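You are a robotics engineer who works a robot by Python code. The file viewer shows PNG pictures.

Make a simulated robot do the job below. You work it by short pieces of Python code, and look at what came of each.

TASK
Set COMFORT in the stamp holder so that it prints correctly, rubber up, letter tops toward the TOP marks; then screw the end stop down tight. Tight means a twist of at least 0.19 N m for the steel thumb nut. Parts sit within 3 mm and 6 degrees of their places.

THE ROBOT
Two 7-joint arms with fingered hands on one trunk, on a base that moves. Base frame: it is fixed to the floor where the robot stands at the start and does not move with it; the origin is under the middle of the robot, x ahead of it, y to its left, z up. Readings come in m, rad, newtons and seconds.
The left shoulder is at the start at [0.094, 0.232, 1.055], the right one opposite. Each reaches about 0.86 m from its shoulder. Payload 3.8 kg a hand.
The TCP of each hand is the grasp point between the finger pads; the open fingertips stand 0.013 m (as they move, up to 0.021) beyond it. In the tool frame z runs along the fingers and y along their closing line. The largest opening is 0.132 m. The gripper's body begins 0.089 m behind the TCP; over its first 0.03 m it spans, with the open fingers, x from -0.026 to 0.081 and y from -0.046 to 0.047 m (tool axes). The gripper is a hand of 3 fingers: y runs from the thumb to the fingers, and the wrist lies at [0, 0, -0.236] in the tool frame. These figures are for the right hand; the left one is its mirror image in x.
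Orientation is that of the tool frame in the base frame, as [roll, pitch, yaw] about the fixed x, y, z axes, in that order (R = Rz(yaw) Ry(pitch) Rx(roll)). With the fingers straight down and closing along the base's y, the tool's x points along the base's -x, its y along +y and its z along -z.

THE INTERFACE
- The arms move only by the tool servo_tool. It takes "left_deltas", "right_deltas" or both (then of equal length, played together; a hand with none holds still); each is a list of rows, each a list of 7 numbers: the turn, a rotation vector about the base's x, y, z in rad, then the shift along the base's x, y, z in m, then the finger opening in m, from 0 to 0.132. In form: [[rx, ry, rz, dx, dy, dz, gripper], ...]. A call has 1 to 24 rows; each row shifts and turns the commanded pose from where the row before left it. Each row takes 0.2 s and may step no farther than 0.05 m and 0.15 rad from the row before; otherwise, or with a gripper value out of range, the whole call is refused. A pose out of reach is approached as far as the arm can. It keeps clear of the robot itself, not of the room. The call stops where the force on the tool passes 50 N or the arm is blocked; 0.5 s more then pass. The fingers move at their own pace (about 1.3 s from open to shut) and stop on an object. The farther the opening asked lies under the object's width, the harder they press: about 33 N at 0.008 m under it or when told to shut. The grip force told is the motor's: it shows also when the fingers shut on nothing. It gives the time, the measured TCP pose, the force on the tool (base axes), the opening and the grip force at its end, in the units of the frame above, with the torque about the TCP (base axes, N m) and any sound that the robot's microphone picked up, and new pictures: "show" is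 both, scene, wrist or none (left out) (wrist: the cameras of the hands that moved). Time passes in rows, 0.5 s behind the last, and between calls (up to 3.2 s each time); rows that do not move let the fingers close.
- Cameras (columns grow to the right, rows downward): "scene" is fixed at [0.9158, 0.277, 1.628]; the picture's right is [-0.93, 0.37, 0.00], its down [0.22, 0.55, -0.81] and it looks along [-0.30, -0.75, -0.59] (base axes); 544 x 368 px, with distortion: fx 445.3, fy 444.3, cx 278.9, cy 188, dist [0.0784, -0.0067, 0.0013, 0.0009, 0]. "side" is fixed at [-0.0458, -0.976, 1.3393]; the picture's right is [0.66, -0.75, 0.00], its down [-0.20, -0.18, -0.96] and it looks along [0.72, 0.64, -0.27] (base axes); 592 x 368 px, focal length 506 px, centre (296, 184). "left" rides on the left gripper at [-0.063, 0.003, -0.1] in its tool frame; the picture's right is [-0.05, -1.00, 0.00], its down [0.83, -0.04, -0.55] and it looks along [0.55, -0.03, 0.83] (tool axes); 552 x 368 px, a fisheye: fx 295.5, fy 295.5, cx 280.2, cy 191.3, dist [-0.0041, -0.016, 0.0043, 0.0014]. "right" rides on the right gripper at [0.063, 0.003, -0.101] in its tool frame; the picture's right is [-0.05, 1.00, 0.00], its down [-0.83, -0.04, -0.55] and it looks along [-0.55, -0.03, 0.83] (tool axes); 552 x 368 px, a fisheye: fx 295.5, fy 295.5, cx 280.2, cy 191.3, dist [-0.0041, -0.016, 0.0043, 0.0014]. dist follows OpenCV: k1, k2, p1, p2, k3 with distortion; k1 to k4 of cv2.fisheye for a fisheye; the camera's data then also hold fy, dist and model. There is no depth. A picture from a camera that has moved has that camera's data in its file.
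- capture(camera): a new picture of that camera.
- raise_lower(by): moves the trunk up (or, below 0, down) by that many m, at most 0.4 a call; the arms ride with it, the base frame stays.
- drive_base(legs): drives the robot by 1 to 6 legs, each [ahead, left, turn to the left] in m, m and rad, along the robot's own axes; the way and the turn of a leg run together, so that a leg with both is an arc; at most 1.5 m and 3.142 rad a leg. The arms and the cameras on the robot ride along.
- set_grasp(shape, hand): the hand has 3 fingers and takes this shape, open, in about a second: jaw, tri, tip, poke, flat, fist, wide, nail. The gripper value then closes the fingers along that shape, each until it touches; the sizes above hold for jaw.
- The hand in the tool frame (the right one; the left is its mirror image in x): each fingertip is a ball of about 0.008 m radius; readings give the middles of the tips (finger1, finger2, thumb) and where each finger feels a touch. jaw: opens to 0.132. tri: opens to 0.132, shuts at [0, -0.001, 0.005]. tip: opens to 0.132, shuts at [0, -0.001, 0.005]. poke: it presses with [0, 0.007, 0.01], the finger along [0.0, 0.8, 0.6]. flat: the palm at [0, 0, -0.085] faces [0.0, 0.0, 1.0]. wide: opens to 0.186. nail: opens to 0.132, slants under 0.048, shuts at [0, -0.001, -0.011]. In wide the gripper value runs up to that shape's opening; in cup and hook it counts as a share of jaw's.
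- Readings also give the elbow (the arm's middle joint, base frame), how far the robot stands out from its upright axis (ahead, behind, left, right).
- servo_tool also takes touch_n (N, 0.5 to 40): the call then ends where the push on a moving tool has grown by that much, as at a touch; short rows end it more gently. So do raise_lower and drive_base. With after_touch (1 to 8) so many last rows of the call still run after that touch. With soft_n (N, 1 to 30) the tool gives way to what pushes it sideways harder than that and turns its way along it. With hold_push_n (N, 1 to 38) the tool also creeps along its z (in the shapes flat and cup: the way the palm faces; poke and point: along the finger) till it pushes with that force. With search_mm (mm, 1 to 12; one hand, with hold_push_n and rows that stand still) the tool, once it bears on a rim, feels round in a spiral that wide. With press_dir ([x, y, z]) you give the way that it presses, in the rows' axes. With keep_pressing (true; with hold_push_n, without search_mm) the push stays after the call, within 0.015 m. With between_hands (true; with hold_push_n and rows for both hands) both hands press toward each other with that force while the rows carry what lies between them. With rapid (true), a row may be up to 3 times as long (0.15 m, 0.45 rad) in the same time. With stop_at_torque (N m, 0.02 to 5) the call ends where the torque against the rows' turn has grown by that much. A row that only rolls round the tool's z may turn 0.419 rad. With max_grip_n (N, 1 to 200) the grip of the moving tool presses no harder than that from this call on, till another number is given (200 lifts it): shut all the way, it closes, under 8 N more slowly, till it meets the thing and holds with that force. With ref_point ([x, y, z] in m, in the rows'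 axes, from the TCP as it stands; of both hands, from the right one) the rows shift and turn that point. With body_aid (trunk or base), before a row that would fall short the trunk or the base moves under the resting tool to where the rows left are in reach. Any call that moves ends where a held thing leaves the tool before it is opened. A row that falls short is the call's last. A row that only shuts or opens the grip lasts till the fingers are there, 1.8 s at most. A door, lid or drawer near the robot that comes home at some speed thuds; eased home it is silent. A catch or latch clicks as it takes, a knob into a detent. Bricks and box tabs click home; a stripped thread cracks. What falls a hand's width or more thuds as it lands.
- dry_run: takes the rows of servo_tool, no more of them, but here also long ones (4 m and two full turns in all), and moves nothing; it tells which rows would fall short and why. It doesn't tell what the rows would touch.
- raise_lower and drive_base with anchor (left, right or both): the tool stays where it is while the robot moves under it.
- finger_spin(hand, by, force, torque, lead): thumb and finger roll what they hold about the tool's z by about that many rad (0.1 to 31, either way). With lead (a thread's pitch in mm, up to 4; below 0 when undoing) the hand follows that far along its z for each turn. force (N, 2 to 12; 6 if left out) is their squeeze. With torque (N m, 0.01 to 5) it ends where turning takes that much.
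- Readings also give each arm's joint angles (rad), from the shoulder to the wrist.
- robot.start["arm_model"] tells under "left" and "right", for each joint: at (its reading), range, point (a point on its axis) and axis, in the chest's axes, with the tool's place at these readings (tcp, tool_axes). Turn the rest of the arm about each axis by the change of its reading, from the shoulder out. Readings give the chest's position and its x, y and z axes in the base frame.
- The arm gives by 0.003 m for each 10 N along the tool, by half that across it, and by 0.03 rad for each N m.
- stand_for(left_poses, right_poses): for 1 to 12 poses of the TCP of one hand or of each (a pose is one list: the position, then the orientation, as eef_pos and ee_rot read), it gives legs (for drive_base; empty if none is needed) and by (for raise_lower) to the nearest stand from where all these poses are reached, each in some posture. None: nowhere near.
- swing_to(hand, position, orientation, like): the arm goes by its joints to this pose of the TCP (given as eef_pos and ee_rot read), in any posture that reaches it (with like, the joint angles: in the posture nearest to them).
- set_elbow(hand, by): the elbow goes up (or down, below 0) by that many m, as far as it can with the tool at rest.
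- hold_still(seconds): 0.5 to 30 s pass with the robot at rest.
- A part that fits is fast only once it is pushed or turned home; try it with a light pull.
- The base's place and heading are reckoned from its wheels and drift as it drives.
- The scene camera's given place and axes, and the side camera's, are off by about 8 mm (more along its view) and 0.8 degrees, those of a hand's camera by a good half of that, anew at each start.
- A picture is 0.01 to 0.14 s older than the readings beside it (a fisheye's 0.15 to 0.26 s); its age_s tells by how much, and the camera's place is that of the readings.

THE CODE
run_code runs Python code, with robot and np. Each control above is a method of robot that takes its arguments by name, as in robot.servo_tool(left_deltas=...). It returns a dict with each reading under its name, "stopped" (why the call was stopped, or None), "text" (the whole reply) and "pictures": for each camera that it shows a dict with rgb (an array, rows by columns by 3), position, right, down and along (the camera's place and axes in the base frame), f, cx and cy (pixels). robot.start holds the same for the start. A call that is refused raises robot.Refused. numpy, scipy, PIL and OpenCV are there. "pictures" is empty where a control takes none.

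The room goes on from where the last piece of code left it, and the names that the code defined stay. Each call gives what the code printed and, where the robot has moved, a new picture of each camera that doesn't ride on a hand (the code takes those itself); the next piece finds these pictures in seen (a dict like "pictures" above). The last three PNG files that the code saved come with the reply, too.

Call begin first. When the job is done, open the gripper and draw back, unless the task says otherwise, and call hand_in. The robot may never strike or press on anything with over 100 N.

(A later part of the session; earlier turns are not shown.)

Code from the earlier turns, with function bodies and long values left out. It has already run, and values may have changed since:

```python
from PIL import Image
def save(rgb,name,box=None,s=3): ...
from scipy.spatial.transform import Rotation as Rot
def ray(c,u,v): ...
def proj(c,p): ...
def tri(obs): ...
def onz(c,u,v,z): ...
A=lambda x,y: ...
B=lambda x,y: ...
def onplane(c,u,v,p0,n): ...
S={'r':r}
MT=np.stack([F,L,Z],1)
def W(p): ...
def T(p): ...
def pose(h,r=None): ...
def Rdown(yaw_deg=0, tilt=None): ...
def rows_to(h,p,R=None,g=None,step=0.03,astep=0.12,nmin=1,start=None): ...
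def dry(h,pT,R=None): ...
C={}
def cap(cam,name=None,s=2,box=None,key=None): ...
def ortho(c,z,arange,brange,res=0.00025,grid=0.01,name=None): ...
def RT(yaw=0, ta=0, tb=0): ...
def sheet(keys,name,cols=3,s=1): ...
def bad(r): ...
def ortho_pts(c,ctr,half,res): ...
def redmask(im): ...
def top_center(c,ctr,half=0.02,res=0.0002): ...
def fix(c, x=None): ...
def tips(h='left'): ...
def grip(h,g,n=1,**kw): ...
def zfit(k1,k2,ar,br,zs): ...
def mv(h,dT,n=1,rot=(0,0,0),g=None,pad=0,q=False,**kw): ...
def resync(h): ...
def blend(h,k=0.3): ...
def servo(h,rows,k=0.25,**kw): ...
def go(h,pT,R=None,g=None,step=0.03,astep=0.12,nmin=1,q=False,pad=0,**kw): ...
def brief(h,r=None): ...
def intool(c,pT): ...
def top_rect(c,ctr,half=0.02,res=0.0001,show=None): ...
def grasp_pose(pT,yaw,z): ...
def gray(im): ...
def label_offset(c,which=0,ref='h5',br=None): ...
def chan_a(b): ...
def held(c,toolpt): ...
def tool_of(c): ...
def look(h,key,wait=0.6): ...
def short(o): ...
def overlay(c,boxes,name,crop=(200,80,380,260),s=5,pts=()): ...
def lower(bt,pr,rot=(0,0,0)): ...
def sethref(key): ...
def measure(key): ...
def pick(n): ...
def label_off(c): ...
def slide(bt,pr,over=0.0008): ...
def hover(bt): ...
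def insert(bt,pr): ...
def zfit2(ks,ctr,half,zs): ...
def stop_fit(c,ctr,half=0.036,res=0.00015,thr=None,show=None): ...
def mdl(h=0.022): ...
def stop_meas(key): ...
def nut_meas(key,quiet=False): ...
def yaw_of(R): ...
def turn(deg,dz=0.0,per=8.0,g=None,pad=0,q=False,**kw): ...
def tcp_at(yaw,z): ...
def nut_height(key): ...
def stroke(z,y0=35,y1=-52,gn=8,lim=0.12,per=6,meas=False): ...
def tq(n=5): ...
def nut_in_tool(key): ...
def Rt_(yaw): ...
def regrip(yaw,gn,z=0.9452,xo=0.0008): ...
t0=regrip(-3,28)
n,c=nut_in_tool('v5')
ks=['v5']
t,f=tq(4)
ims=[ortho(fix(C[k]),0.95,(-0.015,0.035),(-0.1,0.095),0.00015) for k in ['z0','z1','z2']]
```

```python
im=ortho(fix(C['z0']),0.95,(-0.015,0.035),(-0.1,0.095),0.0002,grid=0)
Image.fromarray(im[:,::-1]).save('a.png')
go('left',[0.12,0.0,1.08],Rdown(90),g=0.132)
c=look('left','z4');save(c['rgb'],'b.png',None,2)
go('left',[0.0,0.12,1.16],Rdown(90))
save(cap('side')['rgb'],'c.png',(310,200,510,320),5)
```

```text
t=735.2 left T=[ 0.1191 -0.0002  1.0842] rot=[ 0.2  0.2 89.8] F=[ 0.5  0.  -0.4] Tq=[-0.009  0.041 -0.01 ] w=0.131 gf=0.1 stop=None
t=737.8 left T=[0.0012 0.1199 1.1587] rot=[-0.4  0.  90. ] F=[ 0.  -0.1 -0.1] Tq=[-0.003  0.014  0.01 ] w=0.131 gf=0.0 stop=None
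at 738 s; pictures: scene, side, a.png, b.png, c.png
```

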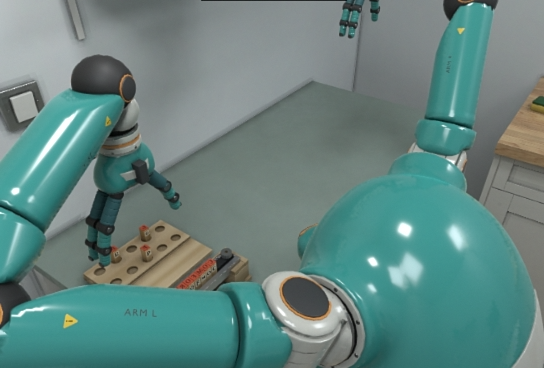

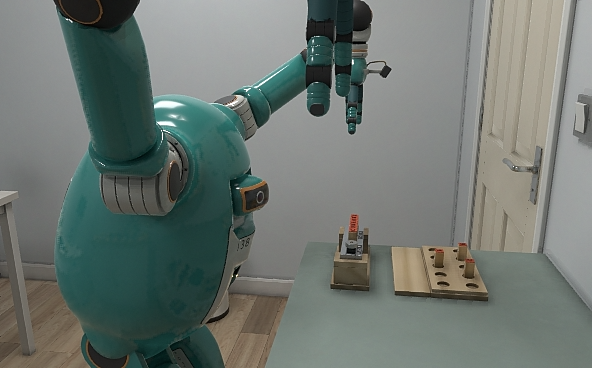

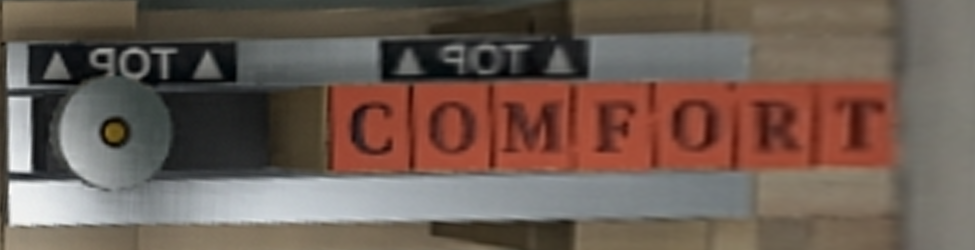

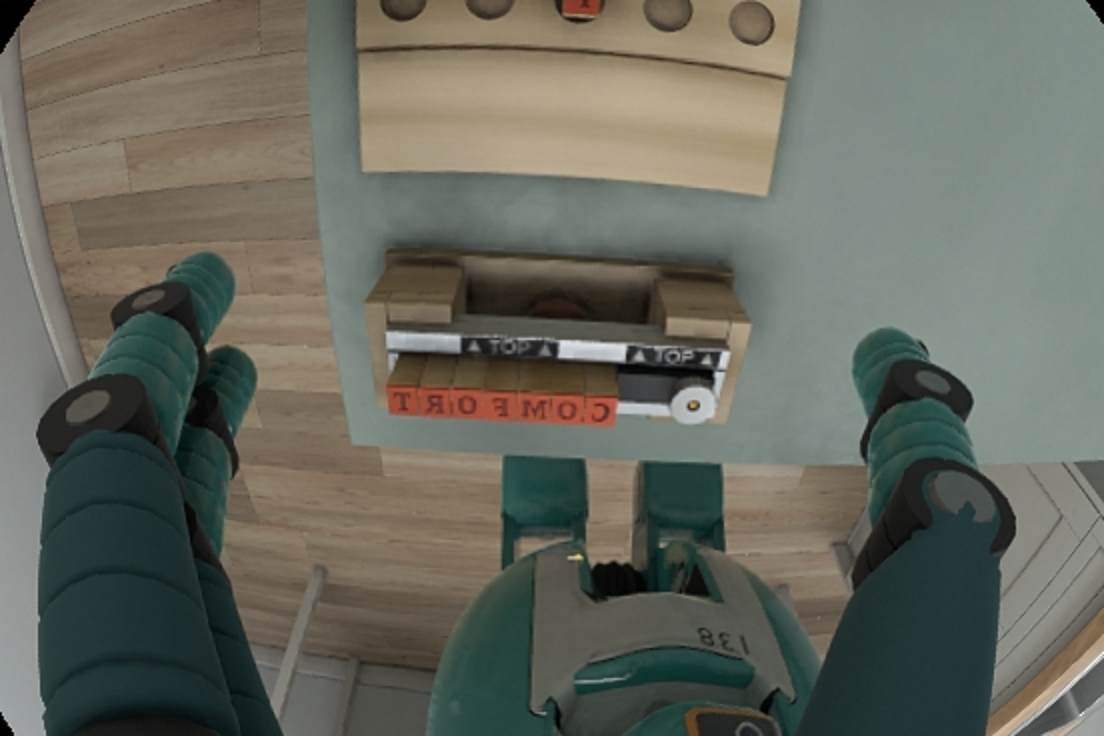

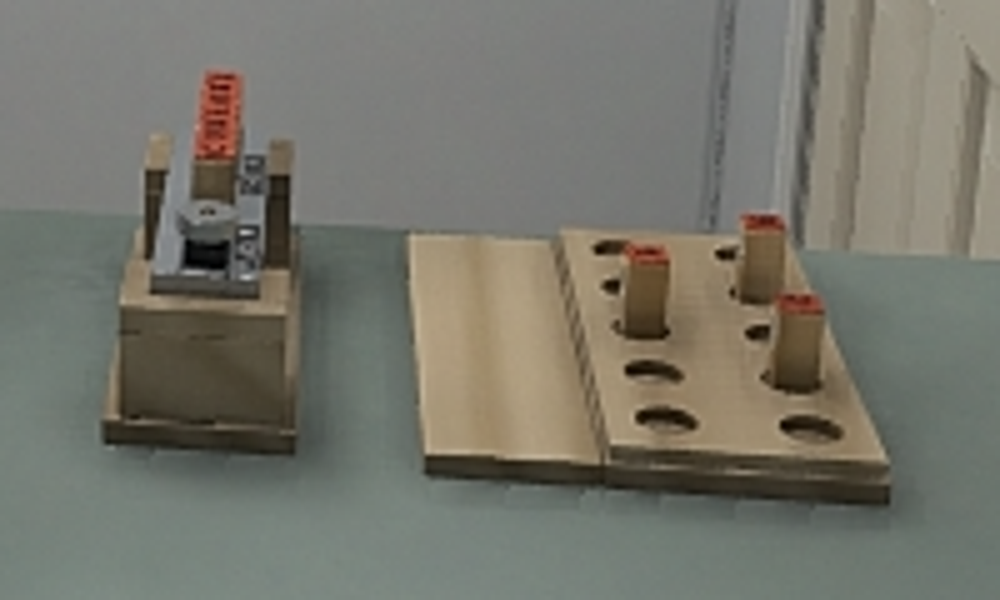

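Request:
hand_in()

```text
Handed in.
```

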